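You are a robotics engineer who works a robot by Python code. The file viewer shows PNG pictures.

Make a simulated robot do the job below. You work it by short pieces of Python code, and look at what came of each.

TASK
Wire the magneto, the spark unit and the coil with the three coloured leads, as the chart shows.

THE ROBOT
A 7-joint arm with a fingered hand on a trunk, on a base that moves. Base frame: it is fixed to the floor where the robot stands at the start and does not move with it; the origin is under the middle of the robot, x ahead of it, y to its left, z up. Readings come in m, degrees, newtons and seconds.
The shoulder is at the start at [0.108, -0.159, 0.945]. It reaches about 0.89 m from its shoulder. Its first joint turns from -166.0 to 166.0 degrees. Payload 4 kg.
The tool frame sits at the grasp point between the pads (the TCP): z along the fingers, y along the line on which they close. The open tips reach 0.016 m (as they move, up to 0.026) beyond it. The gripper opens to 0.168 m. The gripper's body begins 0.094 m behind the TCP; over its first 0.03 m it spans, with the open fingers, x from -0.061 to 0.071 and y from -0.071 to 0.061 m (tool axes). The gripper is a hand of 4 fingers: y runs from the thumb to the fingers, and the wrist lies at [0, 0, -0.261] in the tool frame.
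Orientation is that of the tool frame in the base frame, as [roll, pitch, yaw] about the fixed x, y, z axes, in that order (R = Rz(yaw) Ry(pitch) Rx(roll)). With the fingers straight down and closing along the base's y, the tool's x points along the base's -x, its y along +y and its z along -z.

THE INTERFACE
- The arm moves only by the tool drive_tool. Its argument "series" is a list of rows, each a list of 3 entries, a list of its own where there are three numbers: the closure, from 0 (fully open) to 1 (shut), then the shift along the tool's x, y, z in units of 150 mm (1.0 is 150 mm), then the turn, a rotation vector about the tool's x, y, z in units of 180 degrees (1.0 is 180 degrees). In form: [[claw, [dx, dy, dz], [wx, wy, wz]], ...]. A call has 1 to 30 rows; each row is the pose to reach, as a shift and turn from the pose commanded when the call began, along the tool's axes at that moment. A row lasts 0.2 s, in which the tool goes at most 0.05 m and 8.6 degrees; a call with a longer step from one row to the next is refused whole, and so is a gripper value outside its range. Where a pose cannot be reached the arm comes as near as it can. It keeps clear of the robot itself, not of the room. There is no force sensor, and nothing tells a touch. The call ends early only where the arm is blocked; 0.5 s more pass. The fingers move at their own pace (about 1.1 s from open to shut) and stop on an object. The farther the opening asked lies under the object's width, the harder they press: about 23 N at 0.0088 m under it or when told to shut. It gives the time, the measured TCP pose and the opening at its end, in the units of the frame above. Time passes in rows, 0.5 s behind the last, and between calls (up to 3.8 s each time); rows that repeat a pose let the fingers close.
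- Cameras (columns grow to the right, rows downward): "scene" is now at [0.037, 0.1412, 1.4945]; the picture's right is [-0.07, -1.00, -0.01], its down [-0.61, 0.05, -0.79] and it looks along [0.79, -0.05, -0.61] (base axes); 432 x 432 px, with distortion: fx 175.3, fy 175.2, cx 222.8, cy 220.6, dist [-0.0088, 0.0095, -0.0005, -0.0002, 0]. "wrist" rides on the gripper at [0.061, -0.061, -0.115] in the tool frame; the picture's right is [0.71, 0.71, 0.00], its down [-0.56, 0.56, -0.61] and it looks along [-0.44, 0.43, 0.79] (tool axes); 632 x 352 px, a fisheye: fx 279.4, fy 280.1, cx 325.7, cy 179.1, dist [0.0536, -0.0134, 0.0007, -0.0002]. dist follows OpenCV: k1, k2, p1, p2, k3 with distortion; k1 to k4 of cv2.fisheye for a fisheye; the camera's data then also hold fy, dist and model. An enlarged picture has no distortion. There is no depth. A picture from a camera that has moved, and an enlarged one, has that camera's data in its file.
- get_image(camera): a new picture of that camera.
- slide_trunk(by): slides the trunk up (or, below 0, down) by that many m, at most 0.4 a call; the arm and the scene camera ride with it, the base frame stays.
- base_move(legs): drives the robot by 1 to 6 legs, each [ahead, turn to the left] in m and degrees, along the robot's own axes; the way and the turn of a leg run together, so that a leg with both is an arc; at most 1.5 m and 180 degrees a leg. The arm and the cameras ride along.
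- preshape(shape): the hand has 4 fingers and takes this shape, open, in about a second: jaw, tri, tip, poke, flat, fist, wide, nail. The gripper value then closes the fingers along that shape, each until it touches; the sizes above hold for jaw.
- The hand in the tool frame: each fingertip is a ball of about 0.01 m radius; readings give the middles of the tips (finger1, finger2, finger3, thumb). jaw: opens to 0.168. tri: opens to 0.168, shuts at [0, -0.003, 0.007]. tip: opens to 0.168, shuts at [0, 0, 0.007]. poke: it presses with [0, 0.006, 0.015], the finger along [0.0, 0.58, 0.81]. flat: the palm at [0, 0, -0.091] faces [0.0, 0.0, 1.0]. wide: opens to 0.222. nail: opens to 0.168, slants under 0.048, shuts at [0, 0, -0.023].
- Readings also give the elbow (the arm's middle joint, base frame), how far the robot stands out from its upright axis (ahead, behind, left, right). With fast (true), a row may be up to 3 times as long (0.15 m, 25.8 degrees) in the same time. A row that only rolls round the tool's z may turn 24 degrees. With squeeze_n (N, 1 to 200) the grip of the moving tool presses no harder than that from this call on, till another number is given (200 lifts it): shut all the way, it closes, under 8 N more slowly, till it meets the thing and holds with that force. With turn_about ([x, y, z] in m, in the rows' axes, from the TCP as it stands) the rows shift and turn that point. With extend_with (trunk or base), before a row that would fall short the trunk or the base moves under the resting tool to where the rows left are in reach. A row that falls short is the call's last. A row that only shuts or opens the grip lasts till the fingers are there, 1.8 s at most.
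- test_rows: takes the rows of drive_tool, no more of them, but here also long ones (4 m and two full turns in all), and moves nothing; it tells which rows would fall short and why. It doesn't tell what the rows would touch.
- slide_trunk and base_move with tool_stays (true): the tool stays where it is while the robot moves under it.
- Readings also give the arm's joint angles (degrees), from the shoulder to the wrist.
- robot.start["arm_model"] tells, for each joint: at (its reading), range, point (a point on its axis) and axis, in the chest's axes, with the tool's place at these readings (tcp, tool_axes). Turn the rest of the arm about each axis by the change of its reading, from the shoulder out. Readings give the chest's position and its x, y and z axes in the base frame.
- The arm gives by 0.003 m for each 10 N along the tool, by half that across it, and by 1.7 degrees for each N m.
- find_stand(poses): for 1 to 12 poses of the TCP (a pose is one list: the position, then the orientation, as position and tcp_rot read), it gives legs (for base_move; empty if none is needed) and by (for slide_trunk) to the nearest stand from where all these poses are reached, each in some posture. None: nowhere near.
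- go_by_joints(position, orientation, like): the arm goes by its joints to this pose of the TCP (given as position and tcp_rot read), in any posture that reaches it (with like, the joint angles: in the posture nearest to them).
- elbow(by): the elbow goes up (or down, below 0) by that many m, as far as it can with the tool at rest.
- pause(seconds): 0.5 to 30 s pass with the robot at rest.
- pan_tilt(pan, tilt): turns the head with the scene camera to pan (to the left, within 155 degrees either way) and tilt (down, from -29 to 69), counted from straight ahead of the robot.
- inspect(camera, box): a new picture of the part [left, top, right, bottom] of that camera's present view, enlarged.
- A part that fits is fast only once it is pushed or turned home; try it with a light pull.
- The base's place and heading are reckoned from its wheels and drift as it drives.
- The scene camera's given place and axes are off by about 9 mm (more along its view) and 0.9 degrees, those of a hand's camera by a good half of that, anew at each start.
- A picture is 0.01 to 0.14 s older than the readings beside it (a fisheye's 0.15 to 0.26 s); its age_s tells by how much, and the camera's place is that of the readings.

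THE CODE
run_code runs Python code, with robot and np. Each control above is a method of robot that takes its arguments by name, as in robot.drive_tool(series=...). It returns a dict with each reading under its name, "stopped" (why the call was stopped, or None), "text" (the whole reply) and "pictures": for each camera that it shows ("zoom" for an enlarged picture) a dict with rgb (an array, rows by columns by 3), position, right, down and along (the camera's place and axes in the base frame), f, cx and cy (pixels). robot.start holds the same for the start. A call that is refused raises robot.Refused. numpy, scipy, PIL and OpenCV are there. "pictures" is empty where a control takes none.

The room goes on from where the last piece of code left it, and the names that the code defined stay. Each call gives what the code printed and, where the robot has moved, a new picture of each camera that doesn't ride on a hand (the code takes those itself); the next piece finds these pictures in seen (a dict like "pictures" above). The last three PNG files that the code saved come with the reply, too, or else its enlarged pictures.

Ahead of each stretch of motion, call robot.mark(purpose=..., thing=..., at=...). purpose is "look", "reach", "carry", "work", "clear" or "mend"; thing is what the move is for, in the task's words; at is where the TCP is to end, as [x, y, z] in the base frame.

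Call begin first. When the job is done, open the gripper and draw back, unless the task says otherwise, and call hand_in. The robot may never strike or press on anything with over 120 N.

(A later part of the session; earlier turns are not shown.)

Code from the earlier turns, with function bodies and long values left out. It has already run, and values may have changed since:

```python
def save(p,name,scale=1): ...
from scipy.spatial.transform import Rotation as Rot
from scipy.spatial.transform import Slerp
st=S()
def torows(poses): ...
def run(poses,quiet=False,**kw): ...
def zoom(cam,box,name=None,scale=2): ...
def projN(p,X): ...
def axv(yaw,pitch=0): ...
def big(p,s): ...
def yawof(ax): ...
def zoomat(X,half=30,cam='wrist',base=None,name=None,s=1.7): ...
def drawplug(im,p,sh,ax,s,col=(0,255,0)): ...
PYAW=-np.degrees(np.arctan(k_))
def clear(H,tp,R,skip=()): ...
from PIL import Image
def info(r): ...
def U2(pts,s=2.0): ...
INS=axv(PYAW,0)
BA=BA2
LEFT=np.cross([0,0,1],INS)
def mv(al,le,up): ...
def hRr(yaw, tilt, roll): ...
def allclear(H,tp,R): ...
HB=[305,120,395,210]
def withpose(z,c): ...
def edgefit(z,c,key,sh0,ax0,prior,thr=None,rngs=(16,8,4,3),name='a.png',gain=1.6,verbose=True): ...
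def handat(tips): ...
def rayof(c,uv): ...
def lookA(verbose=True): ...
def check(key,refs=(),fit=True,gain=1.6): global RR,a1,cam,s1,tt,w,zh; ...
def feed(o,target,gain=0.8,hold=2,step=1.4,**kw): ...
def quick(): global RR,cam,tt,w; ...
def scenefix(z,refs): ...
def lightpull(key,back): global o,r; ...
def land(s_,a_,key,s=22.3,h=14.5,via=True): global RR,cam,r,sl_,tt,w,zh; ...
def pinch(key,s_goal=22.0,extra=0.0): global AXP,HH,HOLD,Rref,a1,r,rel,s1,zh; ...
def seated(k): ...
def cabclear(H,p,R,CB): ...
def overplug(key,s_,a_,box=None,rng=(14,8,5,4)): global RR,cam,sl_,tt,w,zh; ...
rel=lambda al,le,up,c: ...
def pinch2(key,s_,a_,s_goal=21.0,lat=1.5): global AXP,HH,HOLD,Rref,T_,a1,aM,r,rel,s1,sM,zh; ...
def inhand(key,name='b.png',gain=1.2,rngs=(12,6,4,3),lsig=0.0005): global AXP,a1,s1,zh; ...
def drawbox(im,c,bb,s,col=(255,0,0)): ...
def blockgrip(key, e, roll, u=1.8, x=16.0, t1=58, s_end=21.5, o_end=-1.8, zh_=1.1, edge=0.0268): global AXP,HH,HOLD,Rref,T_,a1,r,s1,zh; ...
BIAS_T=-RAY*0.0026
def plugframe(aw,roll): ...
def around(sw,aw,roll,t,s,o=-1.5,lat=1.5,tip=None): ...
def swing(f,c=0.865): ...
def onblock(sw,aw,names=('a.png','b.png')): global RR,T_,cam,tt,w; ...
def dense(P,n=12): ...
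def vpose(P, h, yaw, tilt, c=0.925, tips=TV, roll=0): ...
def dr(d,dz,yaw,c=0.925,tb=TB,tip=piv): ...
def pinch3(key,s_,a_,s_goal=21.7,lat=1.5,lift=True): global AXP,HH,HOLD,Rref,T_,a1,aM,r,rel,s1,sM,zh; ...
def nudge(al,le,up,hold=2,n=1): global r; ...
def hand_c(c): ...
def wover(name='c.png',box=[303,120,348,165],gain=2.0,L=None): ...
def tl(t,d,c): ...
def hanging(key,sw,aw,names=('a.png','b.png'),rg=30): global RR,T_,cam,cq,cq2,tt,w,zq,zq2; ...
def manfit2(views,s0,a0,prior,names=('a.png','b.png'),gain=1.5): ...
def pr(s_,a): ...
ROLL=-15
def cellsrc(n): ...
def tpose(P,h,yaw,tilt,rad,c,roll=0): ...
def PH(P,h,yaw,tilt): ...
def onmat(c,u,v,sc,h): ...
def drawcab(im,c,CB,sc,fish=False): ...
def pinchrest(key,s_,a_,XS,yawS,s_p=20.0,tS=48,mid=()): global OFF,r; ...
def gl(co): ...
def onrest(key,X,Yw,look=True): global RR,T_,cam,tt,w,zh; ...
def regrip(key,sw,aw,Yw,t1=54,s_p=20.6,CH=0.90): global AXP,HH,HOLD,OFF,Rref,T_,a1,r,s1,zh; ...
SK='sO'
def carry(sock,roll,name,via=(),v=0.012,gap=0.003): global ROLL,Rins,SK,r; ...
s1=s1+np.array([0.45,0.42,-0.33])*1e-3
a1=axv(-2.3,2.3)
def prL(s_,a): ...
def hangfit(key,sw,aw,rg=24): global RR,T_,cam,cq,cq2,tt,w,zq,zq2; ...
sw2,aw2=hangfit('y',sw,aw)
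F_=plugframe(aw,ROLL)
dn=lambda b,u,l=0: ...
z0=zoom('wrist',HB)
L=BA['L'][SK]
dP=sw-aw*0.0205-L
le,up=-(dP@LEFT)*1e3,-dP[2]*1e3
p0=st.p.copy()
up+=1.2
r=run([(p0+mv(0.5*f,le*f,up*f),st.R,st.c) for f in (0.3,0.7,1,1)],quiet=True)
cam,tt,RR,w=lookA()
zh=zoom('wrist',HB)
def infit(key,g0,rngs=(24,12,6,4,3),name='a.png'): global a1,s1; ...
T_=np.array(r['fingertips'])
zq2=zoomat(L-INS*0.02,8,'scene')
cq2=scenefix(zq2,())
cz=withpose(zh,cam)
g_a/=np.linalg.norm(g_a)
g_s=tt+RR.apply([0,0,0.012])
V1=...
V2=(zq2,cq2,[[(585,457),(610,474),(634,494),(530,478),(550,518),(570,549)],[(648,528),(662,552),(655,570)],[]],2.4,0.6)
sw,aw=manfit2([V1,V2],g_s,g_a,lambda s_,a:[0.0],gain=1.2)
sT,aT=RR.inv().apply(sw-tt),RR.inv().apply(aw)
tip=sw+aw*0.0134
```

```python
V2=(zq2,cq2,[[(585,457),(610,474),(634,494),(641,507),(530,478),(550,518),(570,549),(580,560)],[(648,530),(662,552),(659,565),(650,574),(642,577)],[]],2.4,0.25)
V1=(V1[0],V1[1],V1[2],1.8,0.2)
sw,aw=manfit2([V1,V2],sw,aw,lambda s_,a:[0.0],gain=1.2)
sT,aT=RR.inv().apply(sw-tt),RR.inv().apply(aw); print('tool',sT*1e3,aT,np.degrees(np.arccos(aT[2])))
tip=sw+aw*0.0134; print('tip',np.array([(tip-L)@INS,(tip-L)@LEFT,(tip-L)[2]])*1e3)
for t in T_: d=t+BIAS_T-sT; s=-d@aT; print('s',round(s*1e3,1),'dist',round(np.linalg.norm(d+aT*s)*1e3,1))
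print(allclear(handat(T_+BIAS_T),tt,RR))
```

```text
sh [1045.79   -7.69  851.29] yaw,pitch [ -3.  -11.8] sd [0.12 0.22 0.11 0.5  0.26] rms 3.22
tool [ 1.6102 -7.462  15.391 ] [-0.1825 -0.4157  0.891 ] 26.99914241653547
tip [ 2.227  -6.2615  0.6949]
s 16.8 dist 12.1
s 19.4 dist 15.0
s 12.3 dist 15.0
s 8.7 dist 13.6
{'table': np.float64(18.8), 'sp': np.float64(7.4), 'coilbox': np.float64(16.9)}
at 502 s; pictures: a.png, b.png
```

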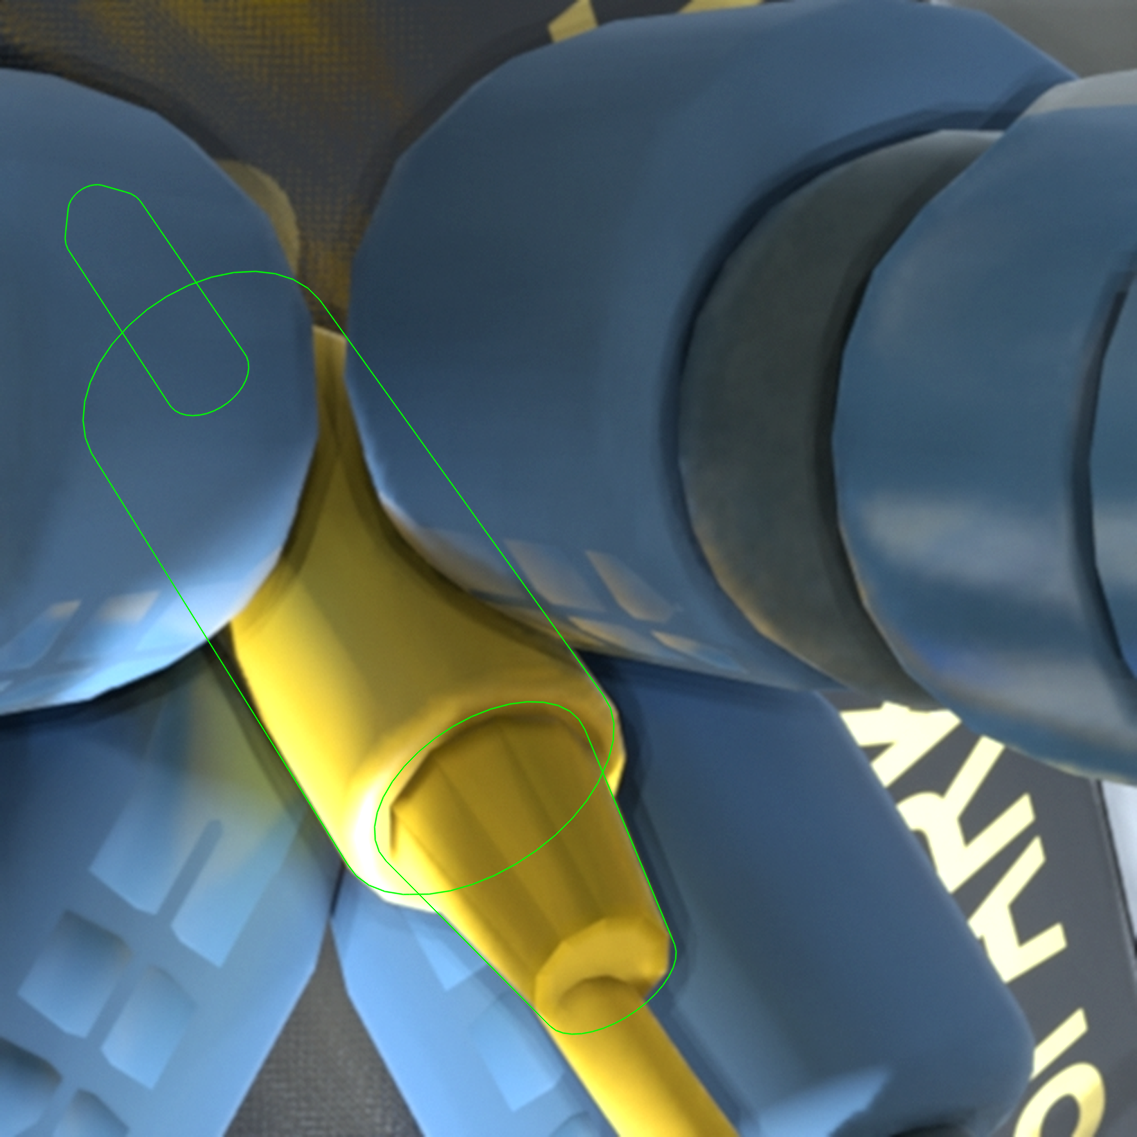

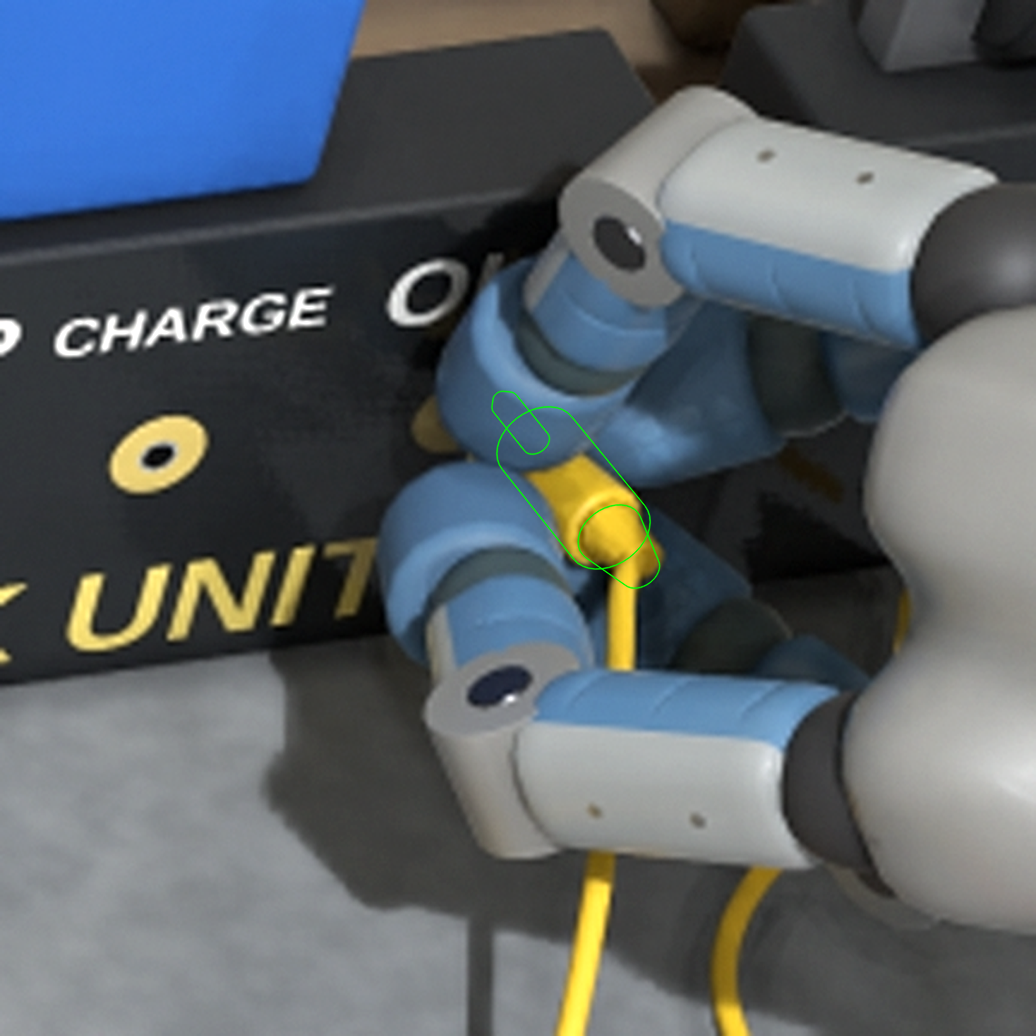

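```python
def tri(c1,uv1,s1_,c2,uv2,s2_):
    d1,d2=rayof(c1,U2([uv1],s1_)[0]),rayof(c2,U2([uv2],s2_)[0]); d1/=np.linalg.norm(d1); d2/=np.linalg.norm(d2); t=np.linalg.lstsq(np.c_[d1,-d2],c2['position']-c1['position'],rcond=None)[0]; P1=c1['position']+d1*t[0]; P2=c2['position']+d2*t[1]; print('miss',round(np.linalg.norm(P1-P2)*1e3,2),'range',round(t[0]*1e3,1)); return P1
relL=lambda X:(np.array([(X-L)@INS,(X-L)@LEFT,(X-L)[2]])*1e3).round(2)
Pt=tri(cz,(602,972),1.8,cq2,(641,558),2.4); Pr=tri(cz,(488,795),1.8,cq2,(604,524),2.4); print(relL(Pt),relL(Pr),np.linalg.norm(Pt-Pr)*1e3)
zq3=zoomat(Pr,4,'scene'); cq3=scenefix(zq3,()); save(zq3,'b.png',2.4); print(zq3['f'],zq2['f'])
zh2=zoom('wrist',[318,150,368,200]); save(zh2,'a.png',1.8)
```

```text
miss 1.45 range 126.9
miss 1.38 range 133.2
[-45.51  -4.83  10.76] [-35.7   -4.11   8.47] 10.100149072736377
2745.1 2745.1
at 502 s; pictures: b.png, a.png
```

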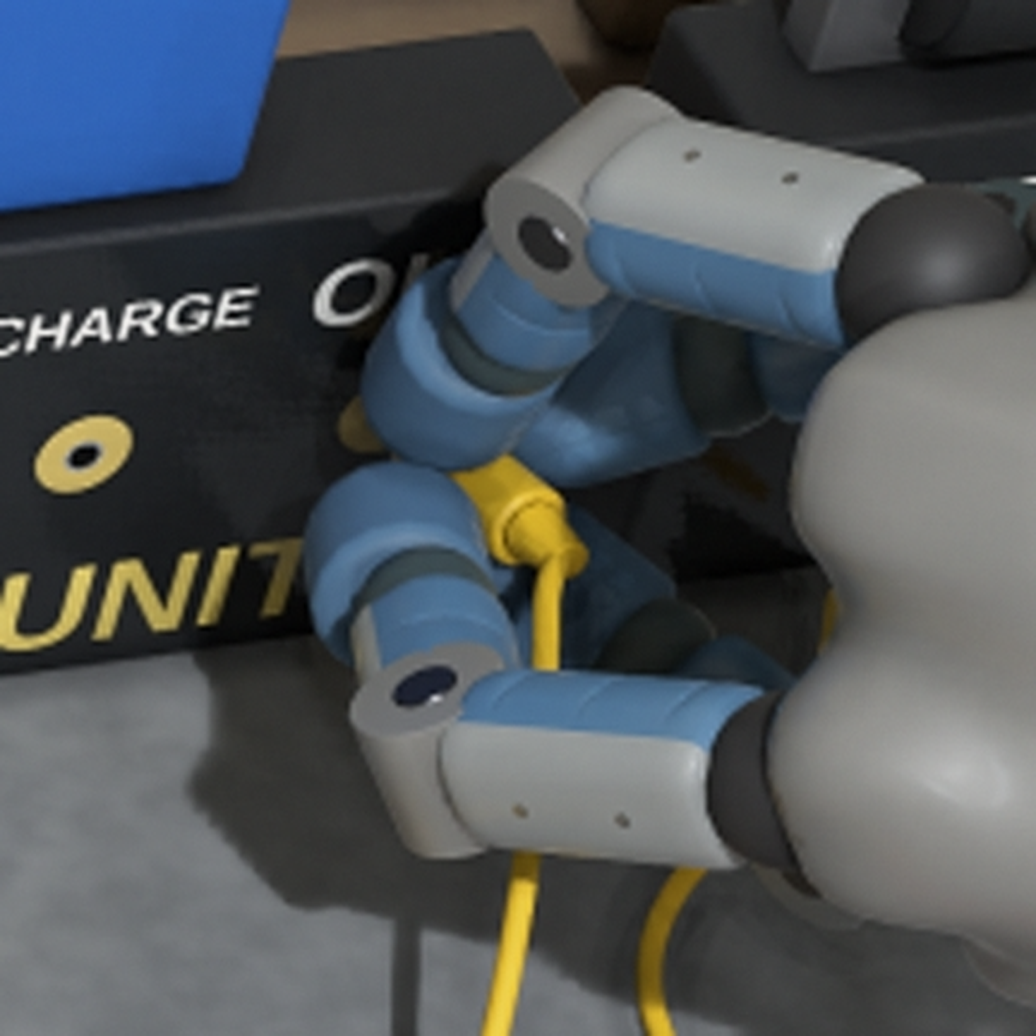

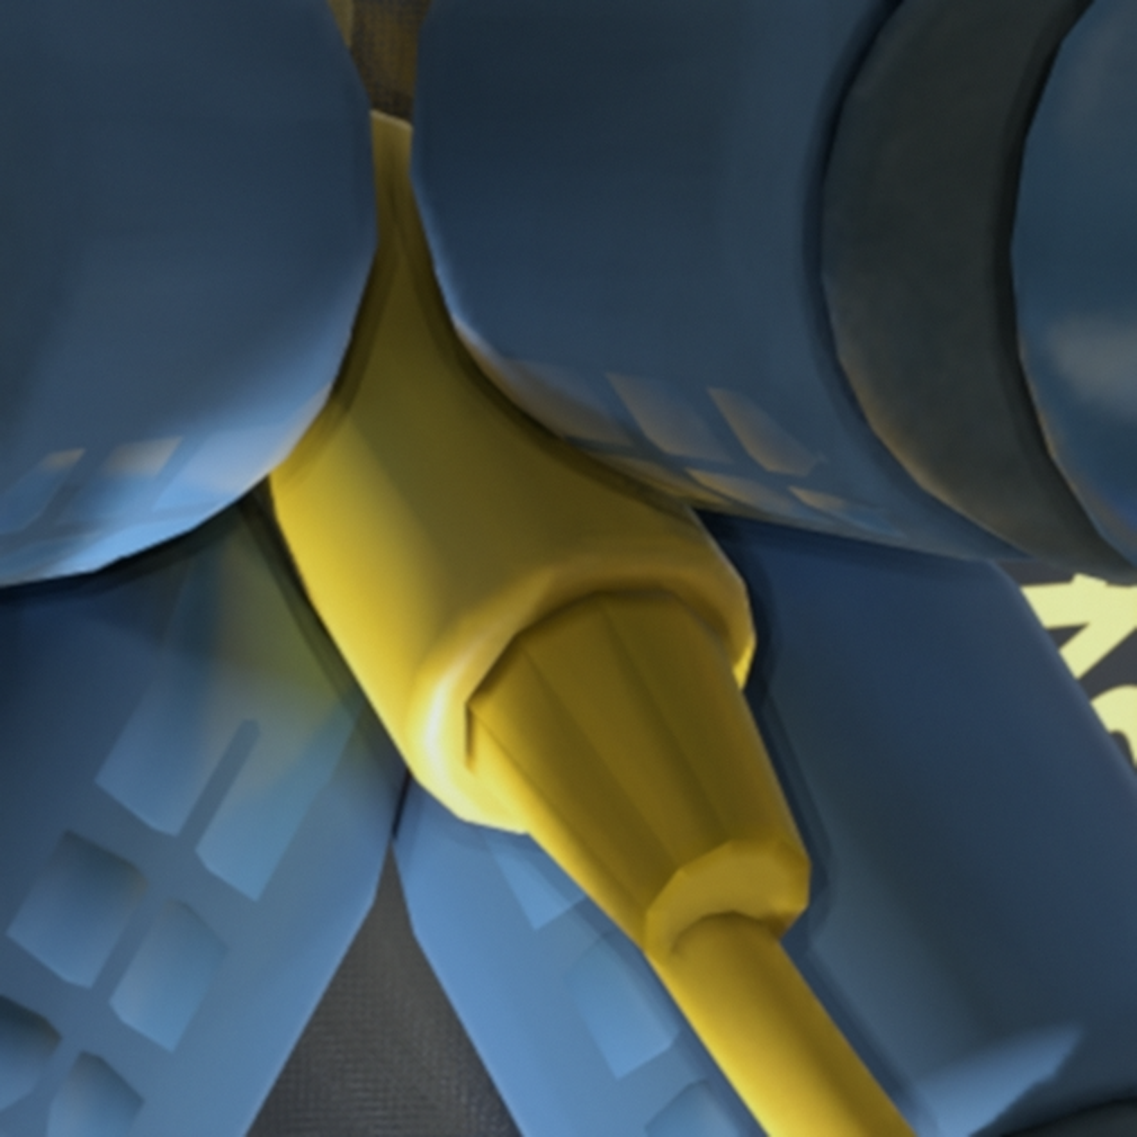

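```python
dP=(L-Pr)/np.linalg.norm(L-Pr); C0=L-dP*(np.linalg.norm(L-Pr)-0.0256+0.013); CT=RR.inv().apply(C0-tt); print(CT*1e3,(T_.mean(0)+BIAS_T)*1e3,relL(C0),relL(tt+RR.apply(T_.mean(0)+BIAS_T)))
aT=RR.inv().apply(dP); print(aT,np.degrees(np.arccos(aT[2])))
Hn=handat(T_+BIAS_T); dist0=np.linalg.norm(L-C0)
for tl in (68,72,76,80):
    for rl in (-14,-8,0):
        R=hRr(PYAW,tl,rl); p=L-INS*dist0-R.apply(CT); p2=p+INS*0.0115
        print(tl,rl,'in-hand change',round(np.degrees(np.arccos(R.apply(aT)@INS)),1),{k:float(v) for k,v in allclear(Hn,p2,R).items()},robot.test_rows(series=torows([(p,R,st.c)]))['text'][:22].strip())
```

```text
[3.2249 0.3736 4.9058] [ 1.5923 -0.9093  2.3826] [-23.51  -2.7    5.58] [-24.38  -3.81   8.53]
[-0.2196 -0.2818  0.934 ] 20.935822636058617
68 -14 in-hand change 2.8 {'table': 7.1, 'sp': 0.4, 'coilbox': 19.7} every row is in reach
68 -8 in-hand change 2.8 {'table': 10.7, 'sp': 0.4} every row is in reach
68 0 in-hand change 2.8 {'table': 15.9, 'sp': 0.4} every row is in reach
72 -14 in-hand change 3.8 {'table': 3.2, 'sp': 1.4} every row is in reach
72 -8 in-hand change 3.8 {'table': 6.7, 'sp': 1.4} every row is in reach
72 0 in-hand change 3.8 {'table': 11.9, 'sp': 1.4} every row is in reach
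76 -14 in-hand change 7.2 {'table': -0.6, 'sp': 2.3} every row is in reach
76 -8 in-hand change 7.2 {'table': 2.8, 'sp': 2.3} every row is in reach
76 0 in-hand change 7.2 {'table': 8.0, 'sp': 2.3} every row is in reach
80 -14 in-hand change 11.1 {'table': -4.3, 'sp': 3.3} every row is in reach
80 -8 in-hand change 11.1 {'table': -0.9, 'sp': 3.3} every row is in reach
80 0 in-hand change 11.1 {'table': 4.2, 'sp': 3.3} every row is in reach
at 502 s; pictures: scene
```

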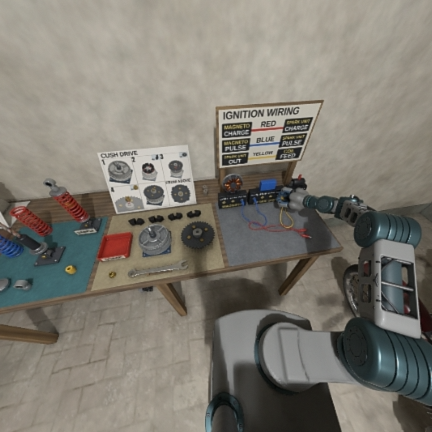

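```python
ax_=np.cross(dP,INS); Rrig=Rot.from_rotvec(ax_/np.linalg.norm(ax_)*np.arccos(dP@INS))*RR
def rollof(R): l=R.apply([-0.7071,0.7071,0]); return -np.degrees(np.arcsin(l[2]))
print('roll now',rollof(RR),rollof(Rrig))
Rfin=Rot.from_rotvec(INS*np.radians(-(-6-rollof(Rrig))))*Rrig; Rfin=Rot.from_rotvec(LEFT*np.radians(-2))*Rfin; print('roll',rollof(Rfin),'tilt',np.degrees(np.arccos(-Rfin.apply([0,0,1])[2])),'turn',np.degrees((Rfin*RR.inv()).magnitude()))
e=tt-st.p; dR=RR*st.R.inv(); slq=Slerp([0,1],Rot.concatenate([RR,Rfin]))
def sw_(f):
    R=slq(f); d=dP+(INS-dP)*f; d/=np.linalg.norm(d); C=L-d*(dist0-0.0012*min(1,f*2)); ee=e+(np.array([-0.0003,0,0.0008])-e)*min(1,f*3)
    return (C-R.apply(CT)-ee,dR.inv()*R,st.c)
rows=[sw_(f) for f in (0.04,0.14,0.3,0.48,0.66,0.82,0.94,1,1,1)]
print([clear(Hn,p,R) for p,R,c in rows][::3],robot.test_rows(series=torows(rows))['text'][:30])
assert abs(rollof(Rfin)+6)<1.5
robot.mark(purpose='work',thing='yellow lead plug into spark unit OUT',at=list(rows[-1][0]+INS*0.011))
r=run(rows,quiet=True); info(r); ROLL=-6
cam,tt,RR,w=lookA(); zh=zoom('wrist',HB); T_=np.array(r['fingertips']); cz=withpose(zh,cam); C1=tt+RR.apply(CT); print('chuck centre',relL(C1))
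im=np.clip(big(zh,1.8)*1.2,0,255).astype(np.uint8); drawplug(im,cz,C1+INS*0.013,INS,1.8); Image.fromarray(im).save('a.png')
zq2=zoomat(L-INS*0.02,8,'scene'); cq2=scenefix(zq2,()); im=np.clip(big(zq2,2.4)*1.2,0,255).astype(np.uint8); drawplug(im,cq2,C1+INS*0.013,INS,2.4); Image.fromarray(im).save('b.png'); save(w,'c.png',2)
```

```text
roll now -24.143325702658817 -23.433305940841763
roll -5.926278672270802 tilt 71.58699091757973 turn 24.10789630173142
[(np.float64(6.9), 'sp'), (np.float64(8.3), 'sp'), (np.float64(8.5), 'table'), (np.float64(8.0), 'table')] every row is in reach
fingerti
504.6 err [-0.3  0.4 -0.3] rot [ 0.2  0.2 -0.2] w 0.0166 h [34.2 37.5 55.9 54.3] [[16.0, 0.0, 5.3], [-0.6, 15.1, 5.4], [-12.7, -0.3, 4.4], [0.1, -13.9, 4.8]]
n 12 rings 1 y -0.079 0.232 shift [-0.2   0.55  0.56] sd [0.33 0.16 0.31] rot [ 0.03  0.06 -0.01] rms 0.48
true-cmd [-0.28  0.61  0.47] [ 0.22  0.13 -0.23]
chuck centre [-23.14   0.6   -0.35]
at 505 s; pictures: scene, a.png, b.png, c.png
```

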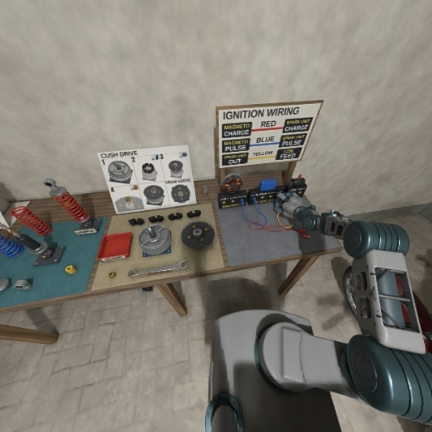

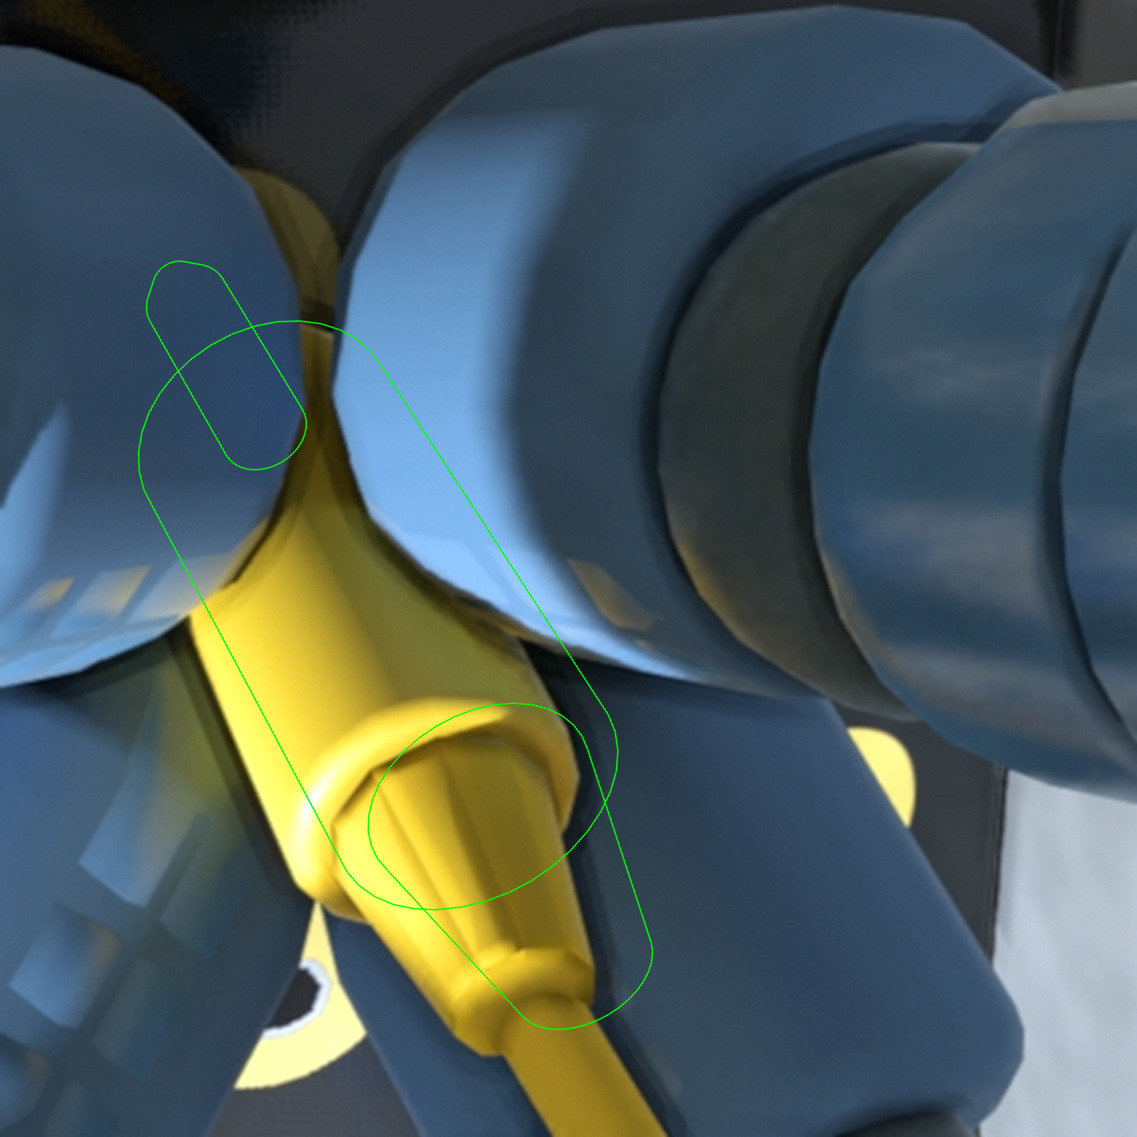

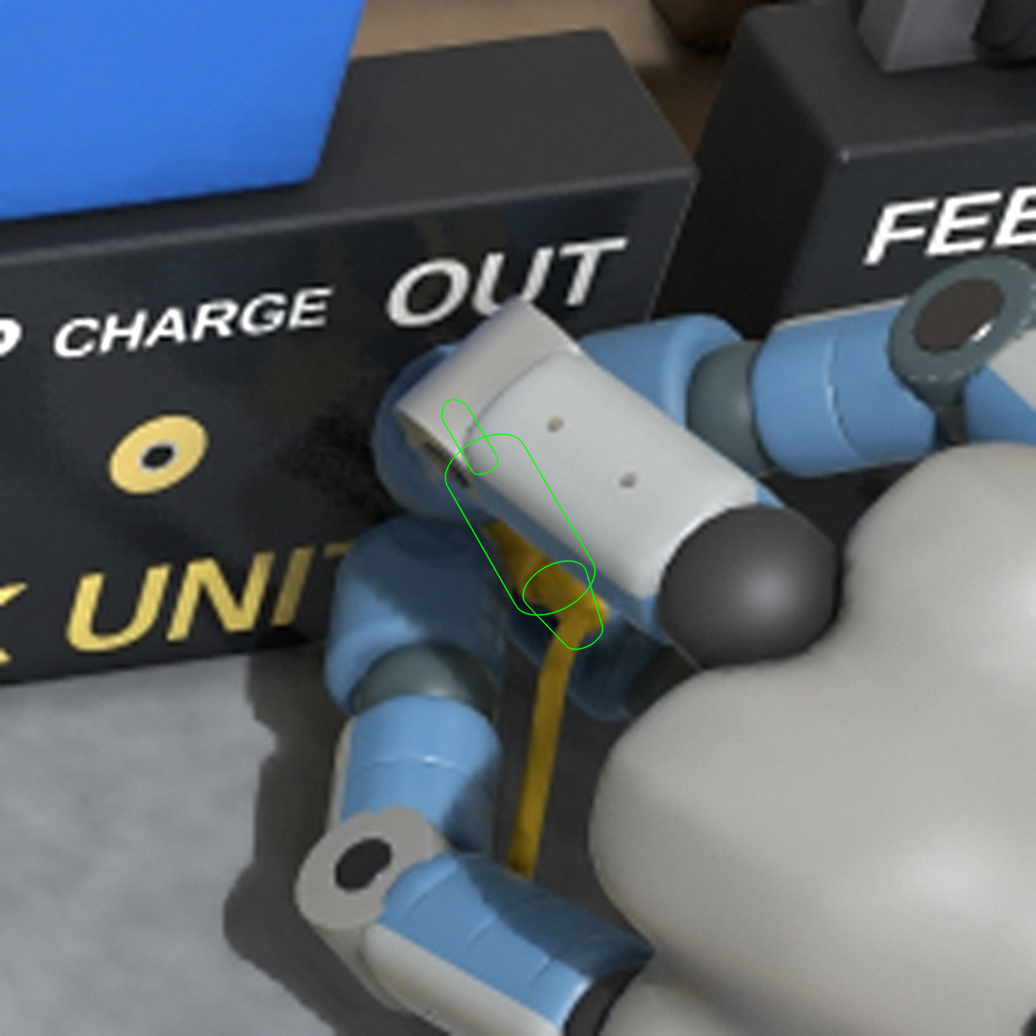

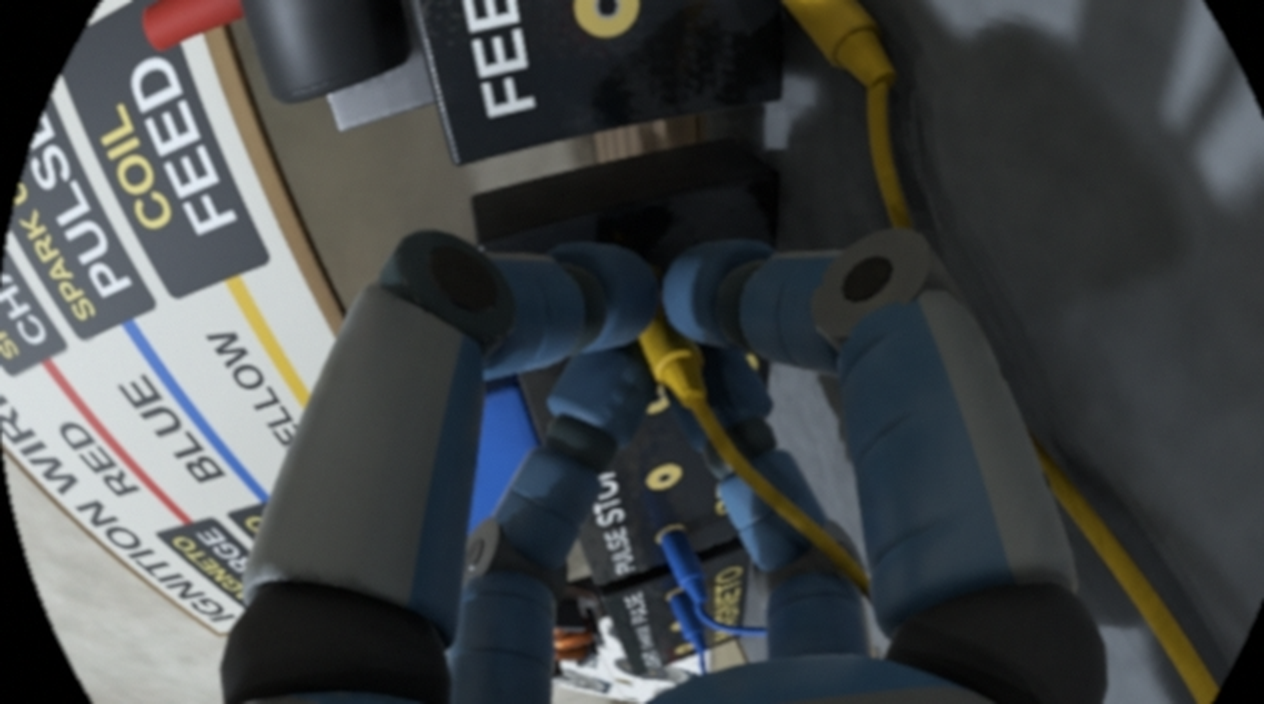

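```python
zh2=zoom('wrist',[318,140,378,200]); cz2=withpose(zh2,cam); save(zh2,'c.png',1.8)
V1=(zh,cz,[[(191,617),(243,748),(296,880),(320,904),(355,918),(523,643),(548,688),(570,732),(579,772),(571,815),(303,326),(332,335)],[(375,935),(415,985),(457,1037),(480,1054),(566,850),(580,915),(594,975),(594,995)],[]],1.8,0.15)
for nm,pr in (('free',lambda s_,a:[(s_-a*0.013-C1)@LEFT/0.0005]),('hole',lambda s_,a:[(s_-a*0.013-C1)@LEFT/0.0005]+list((s_+a*((L-s_)@INS)/(a@INS)-L)[1:]/0.0002))):
    s_,a=manfit2([V1],C1+INS*0.013,axv(PYAW,-4),pr,names=('a.png',) if nm=='free' else ('b.png',),gain=1.2)
    print(nm,'tip',relL(s_+a*0.0134),'C',relL(s_-a*0.013),'tail',relL(s_-a*0.0358),'scene px',((projN(cq2,(s_-a*0.0358)[None])[0]+.5)*2.4).round())
```

```text
sh [1045.98   -1.64  847.8 ] yaw,pitch [-1.4 -3.7] sd [0.45 0.32 0.18 0.64 0.36] rms 0.52
free tip [ 2.56  0.15 -0.91] C [-23.78   0.29   0.79] tail [-46.54   0.4    2.25] scene px [591. 624.]
sh [1045.96   -1.81  848.08] yaw,pitch [-1.7 -3.1] sd [0.39 0.19 0.11 0.65 0.29] rms 0.73
hole tip [ 2.55 -0.09 -0.5 ] C [-23.81   0.17   0.94] tail [-46.57   0.39   2.19] scene px [591. 624.]
at 505 s; pictures: c.png, a.png, b.png
```

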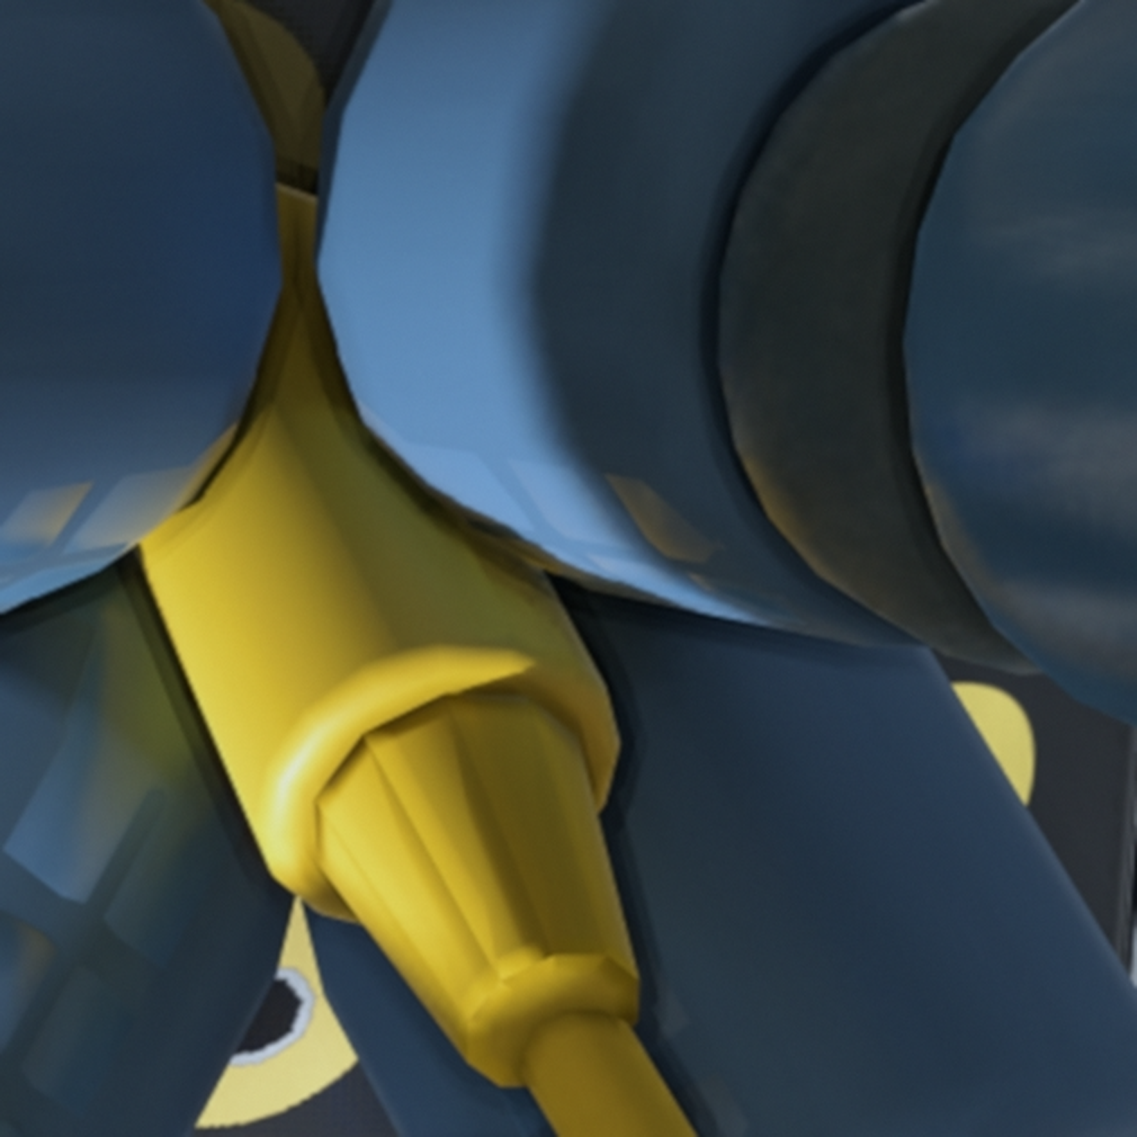

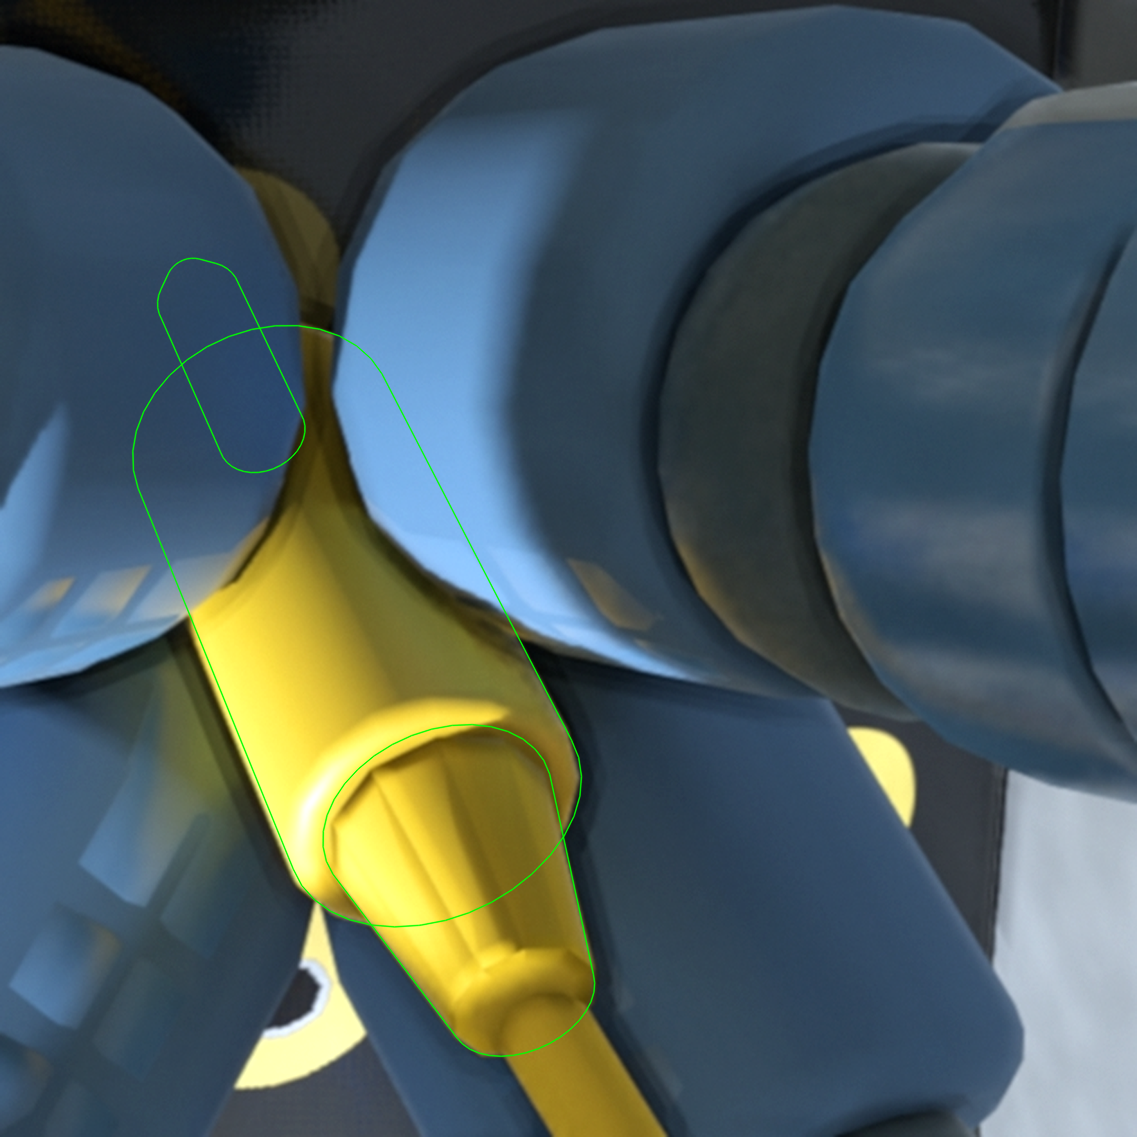

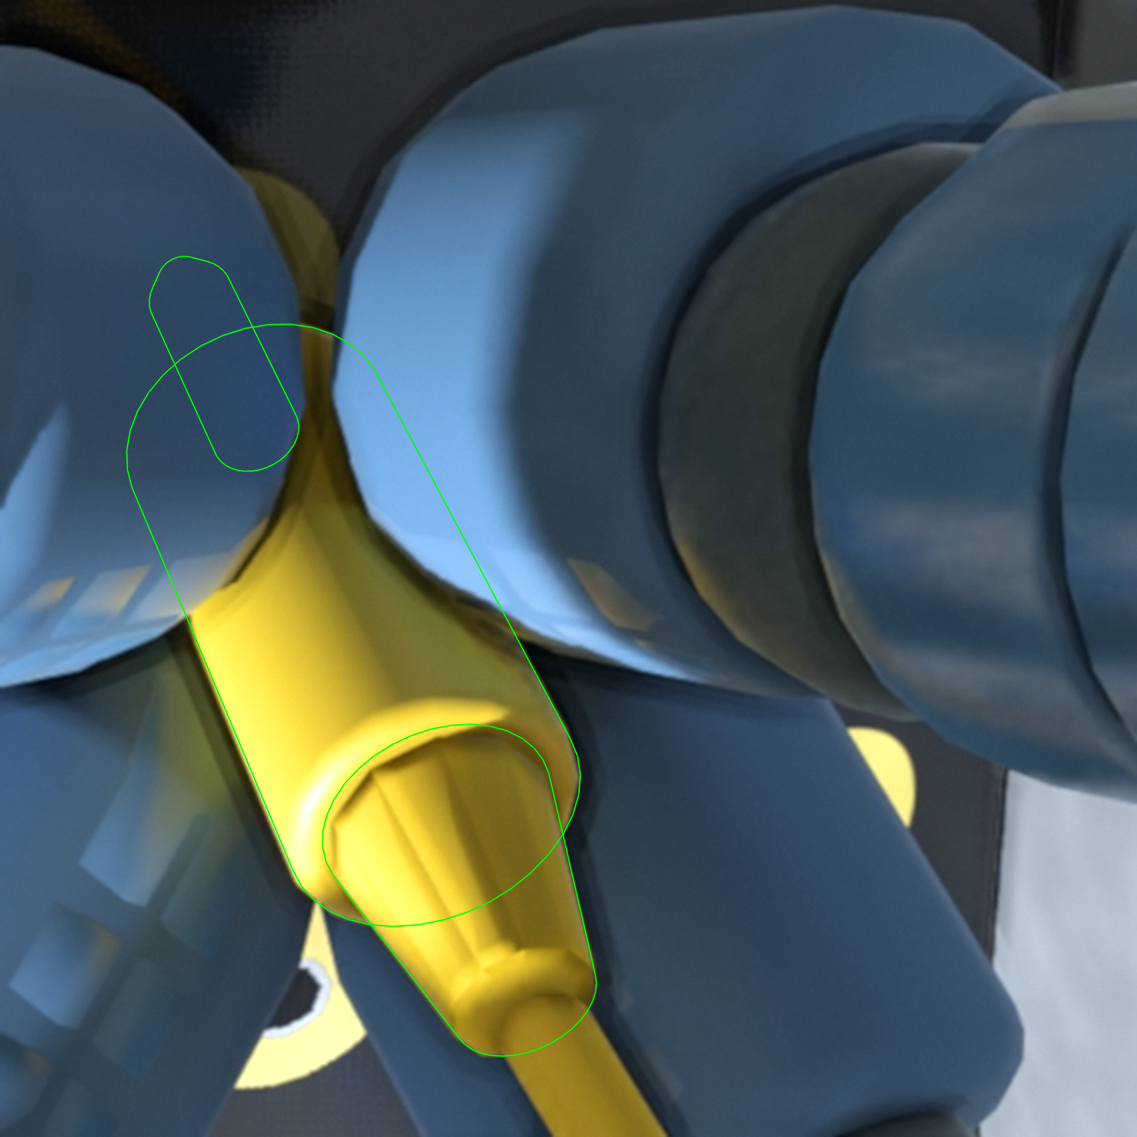

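```python
p0=st.p.copy()
r=run([(p0+mv(a,-0.1,u),st.R,0.95) for a,u in ((0.3,-0.6),(1.0,-0.9),(2.5,-1.0),(4.3,-1.0),(6.0,-1.0),(7,-1.0),(7,-1.0))],quiet=True,squeeze_n=14); info(r)
def chuckfit(key,g0,a0=None,name='a.png',rngs=(24,12,6,4,3),look=True):
    global cam,tt,RR,w,zh,T_
    if look: cam,tt,RR,w=lookA(); zh=zoom('wrist',HB); T_=np.array(r['fingertips'])
    L=BA['L'][SK]
    def pr(s_,a): d=s_+a*((L-s_)@INS)/(a@INS)-L; return [d@LEFT/0.0003,d[2]/0.0003,(yawof(a)-PYAW)/1.0,np.degrees(np.arcsin(a[2]))/3]
    try: s_,a=edgefit(zh,withpose(zh,cam),key,L-INS*g0*1e-3,INS if a0 is None else a0,pr,name=name,gain=1.1,rngs=rngs)
    except Exception as e: print('no fit',e); save(zh,name,1.8); return None,None
    print('gap',round((L-s_)@INS*1e3,2),'yaw,pitch err',round(yawof(a)-PYAW,1),round(np.degrees(np.arcsin(a[2])),1),'balls s',[round(-(tt+RR.apply(t+BIAS_T)-s_)@a*1e3,1) for t in T_]); return s_,a
sw,aw=chuckfit('y',6.5,axv(PYAW,-2),rngs=(36,20,10,6,4,3))
```

```text
506.2 err [-2.3 -1.3  0.1] rot [ 0.2 -0.  -0.4] w 0.0153 h [34.9 37.7 53.7 53.3] [[14.7, -0.7, 5.3], [0.3, 12.6, 5.4], [-10.7, 0.3, 3.5], [-0.2, -12.8, 4.8]]
n 13 rings 2 y -0.079 0.232 shift [-0.58  1.25  0.76] sd [0.3  0.15 0.3 ] rot [0.03 0.04 0.06] rms 0.55
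true-cmd [-3.01 -0.48  0.26] [ 0.27  0.12 -0.26]
sh [1050.77   -2.07  847.81] yaw,pitch [-0.6  0.1] sd [0.48 0.29 0.18 0.86 0.46] n 65 rms 0.058 tip [1064.17   -2.2   847.84] s23 [1027.77   -1.85  847.76]
gap 6.01 yaw,pitch err 0.6 0.1 balls s [np.float64(16.4), np.float64(16.7), np.float64(13.1), np.float64(10.7)]
at 506 s; pictures: scene, a.png
```

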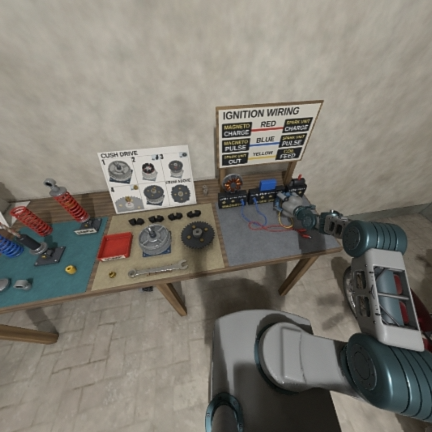

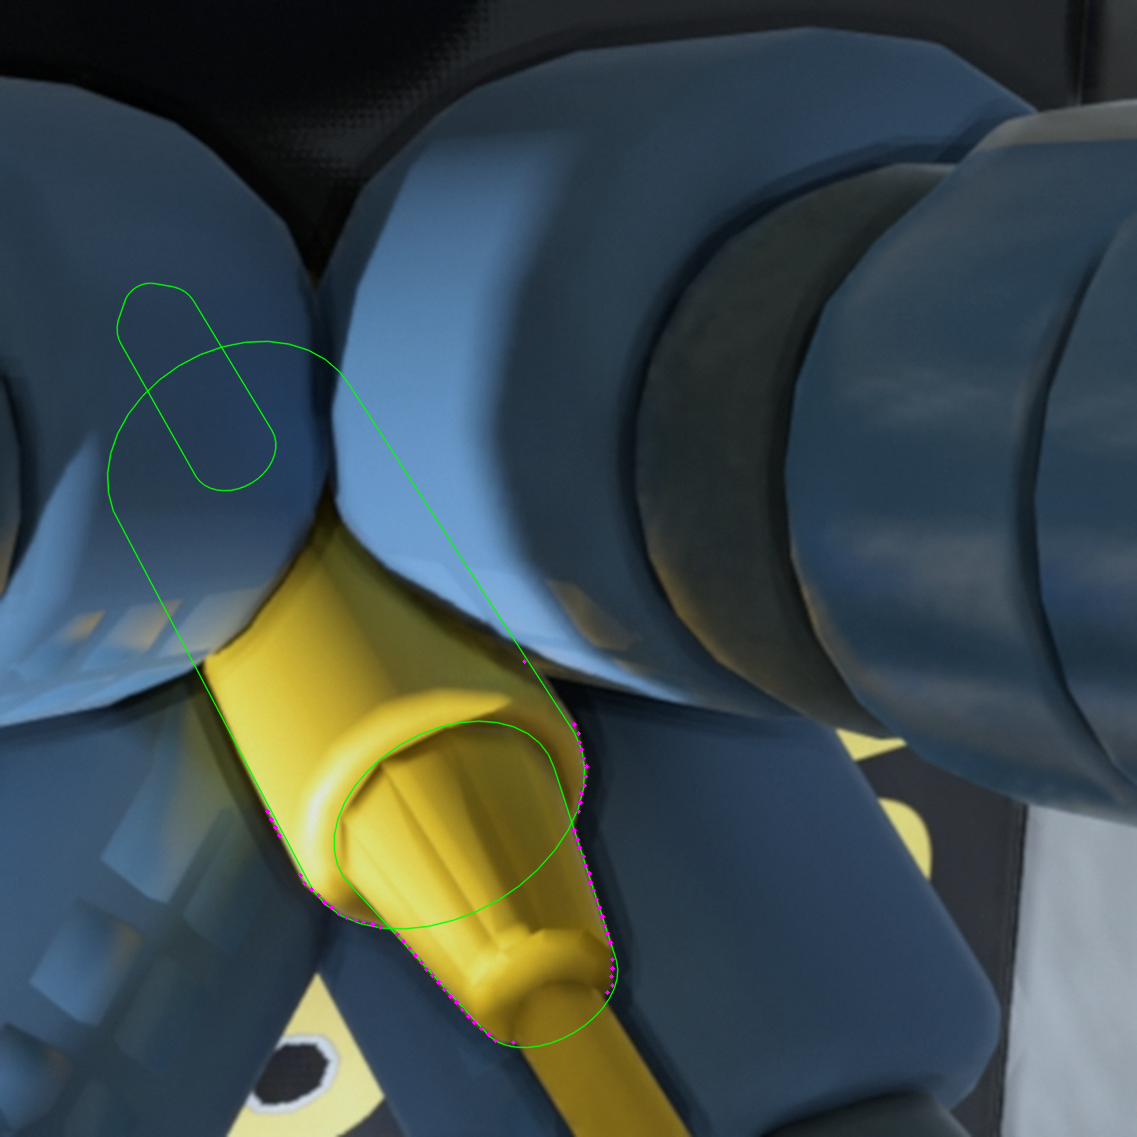

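```python
p0=st.p.copy()
r=run([(p0+mv(a,0.15,0),st.R,0.95) for a in (1.0,2.6,4.4,6.2,7.8,8.8,8.8)],quiet=True,squeeze_n=18); info(r)
sw,aw=chuckfit('y',0.6,rngs=(24,12,6,4,3))
```

```text
507.7 err [-6.1 -1.1 -0.6] rot [ 0.2 -0.  -0.4] w 0.0163 h [34.2 37.  53.  52.8] [[14.7, -0.7, 5.3], [0.3, 12.6, 5.4], [-10.6, 0.2, 3.6], [-0.8, -12.0, 4.0]]
n 14 rings 2 y -0.079 0.232 shift [-0.75  0.11  1.05] sd [0.28 0.14 0.28] rot [0.07 0.06 0.09] rms 0.52
true-cmd [-6.52 -0.3   0.34] [ 0.3   0.2  -0.32]
sh [1054.97   -2.19  847.88] yaw,pitch [-0.3 -0.1] sd [0.41 0.27 0.16 0.77 0.42] n 68 rms 0.053 tip [1068.37   -2.25  847.85] s23 [1031.98   -2.08  847.94]
gap 1.81 yaw,pitch err 0.9 -0.1 balls s [np.float64(15.4), np.float64(15.6), np.float64(11.9), np.float64(10.6)]
at 508 s; pictures: scene, a.png
```

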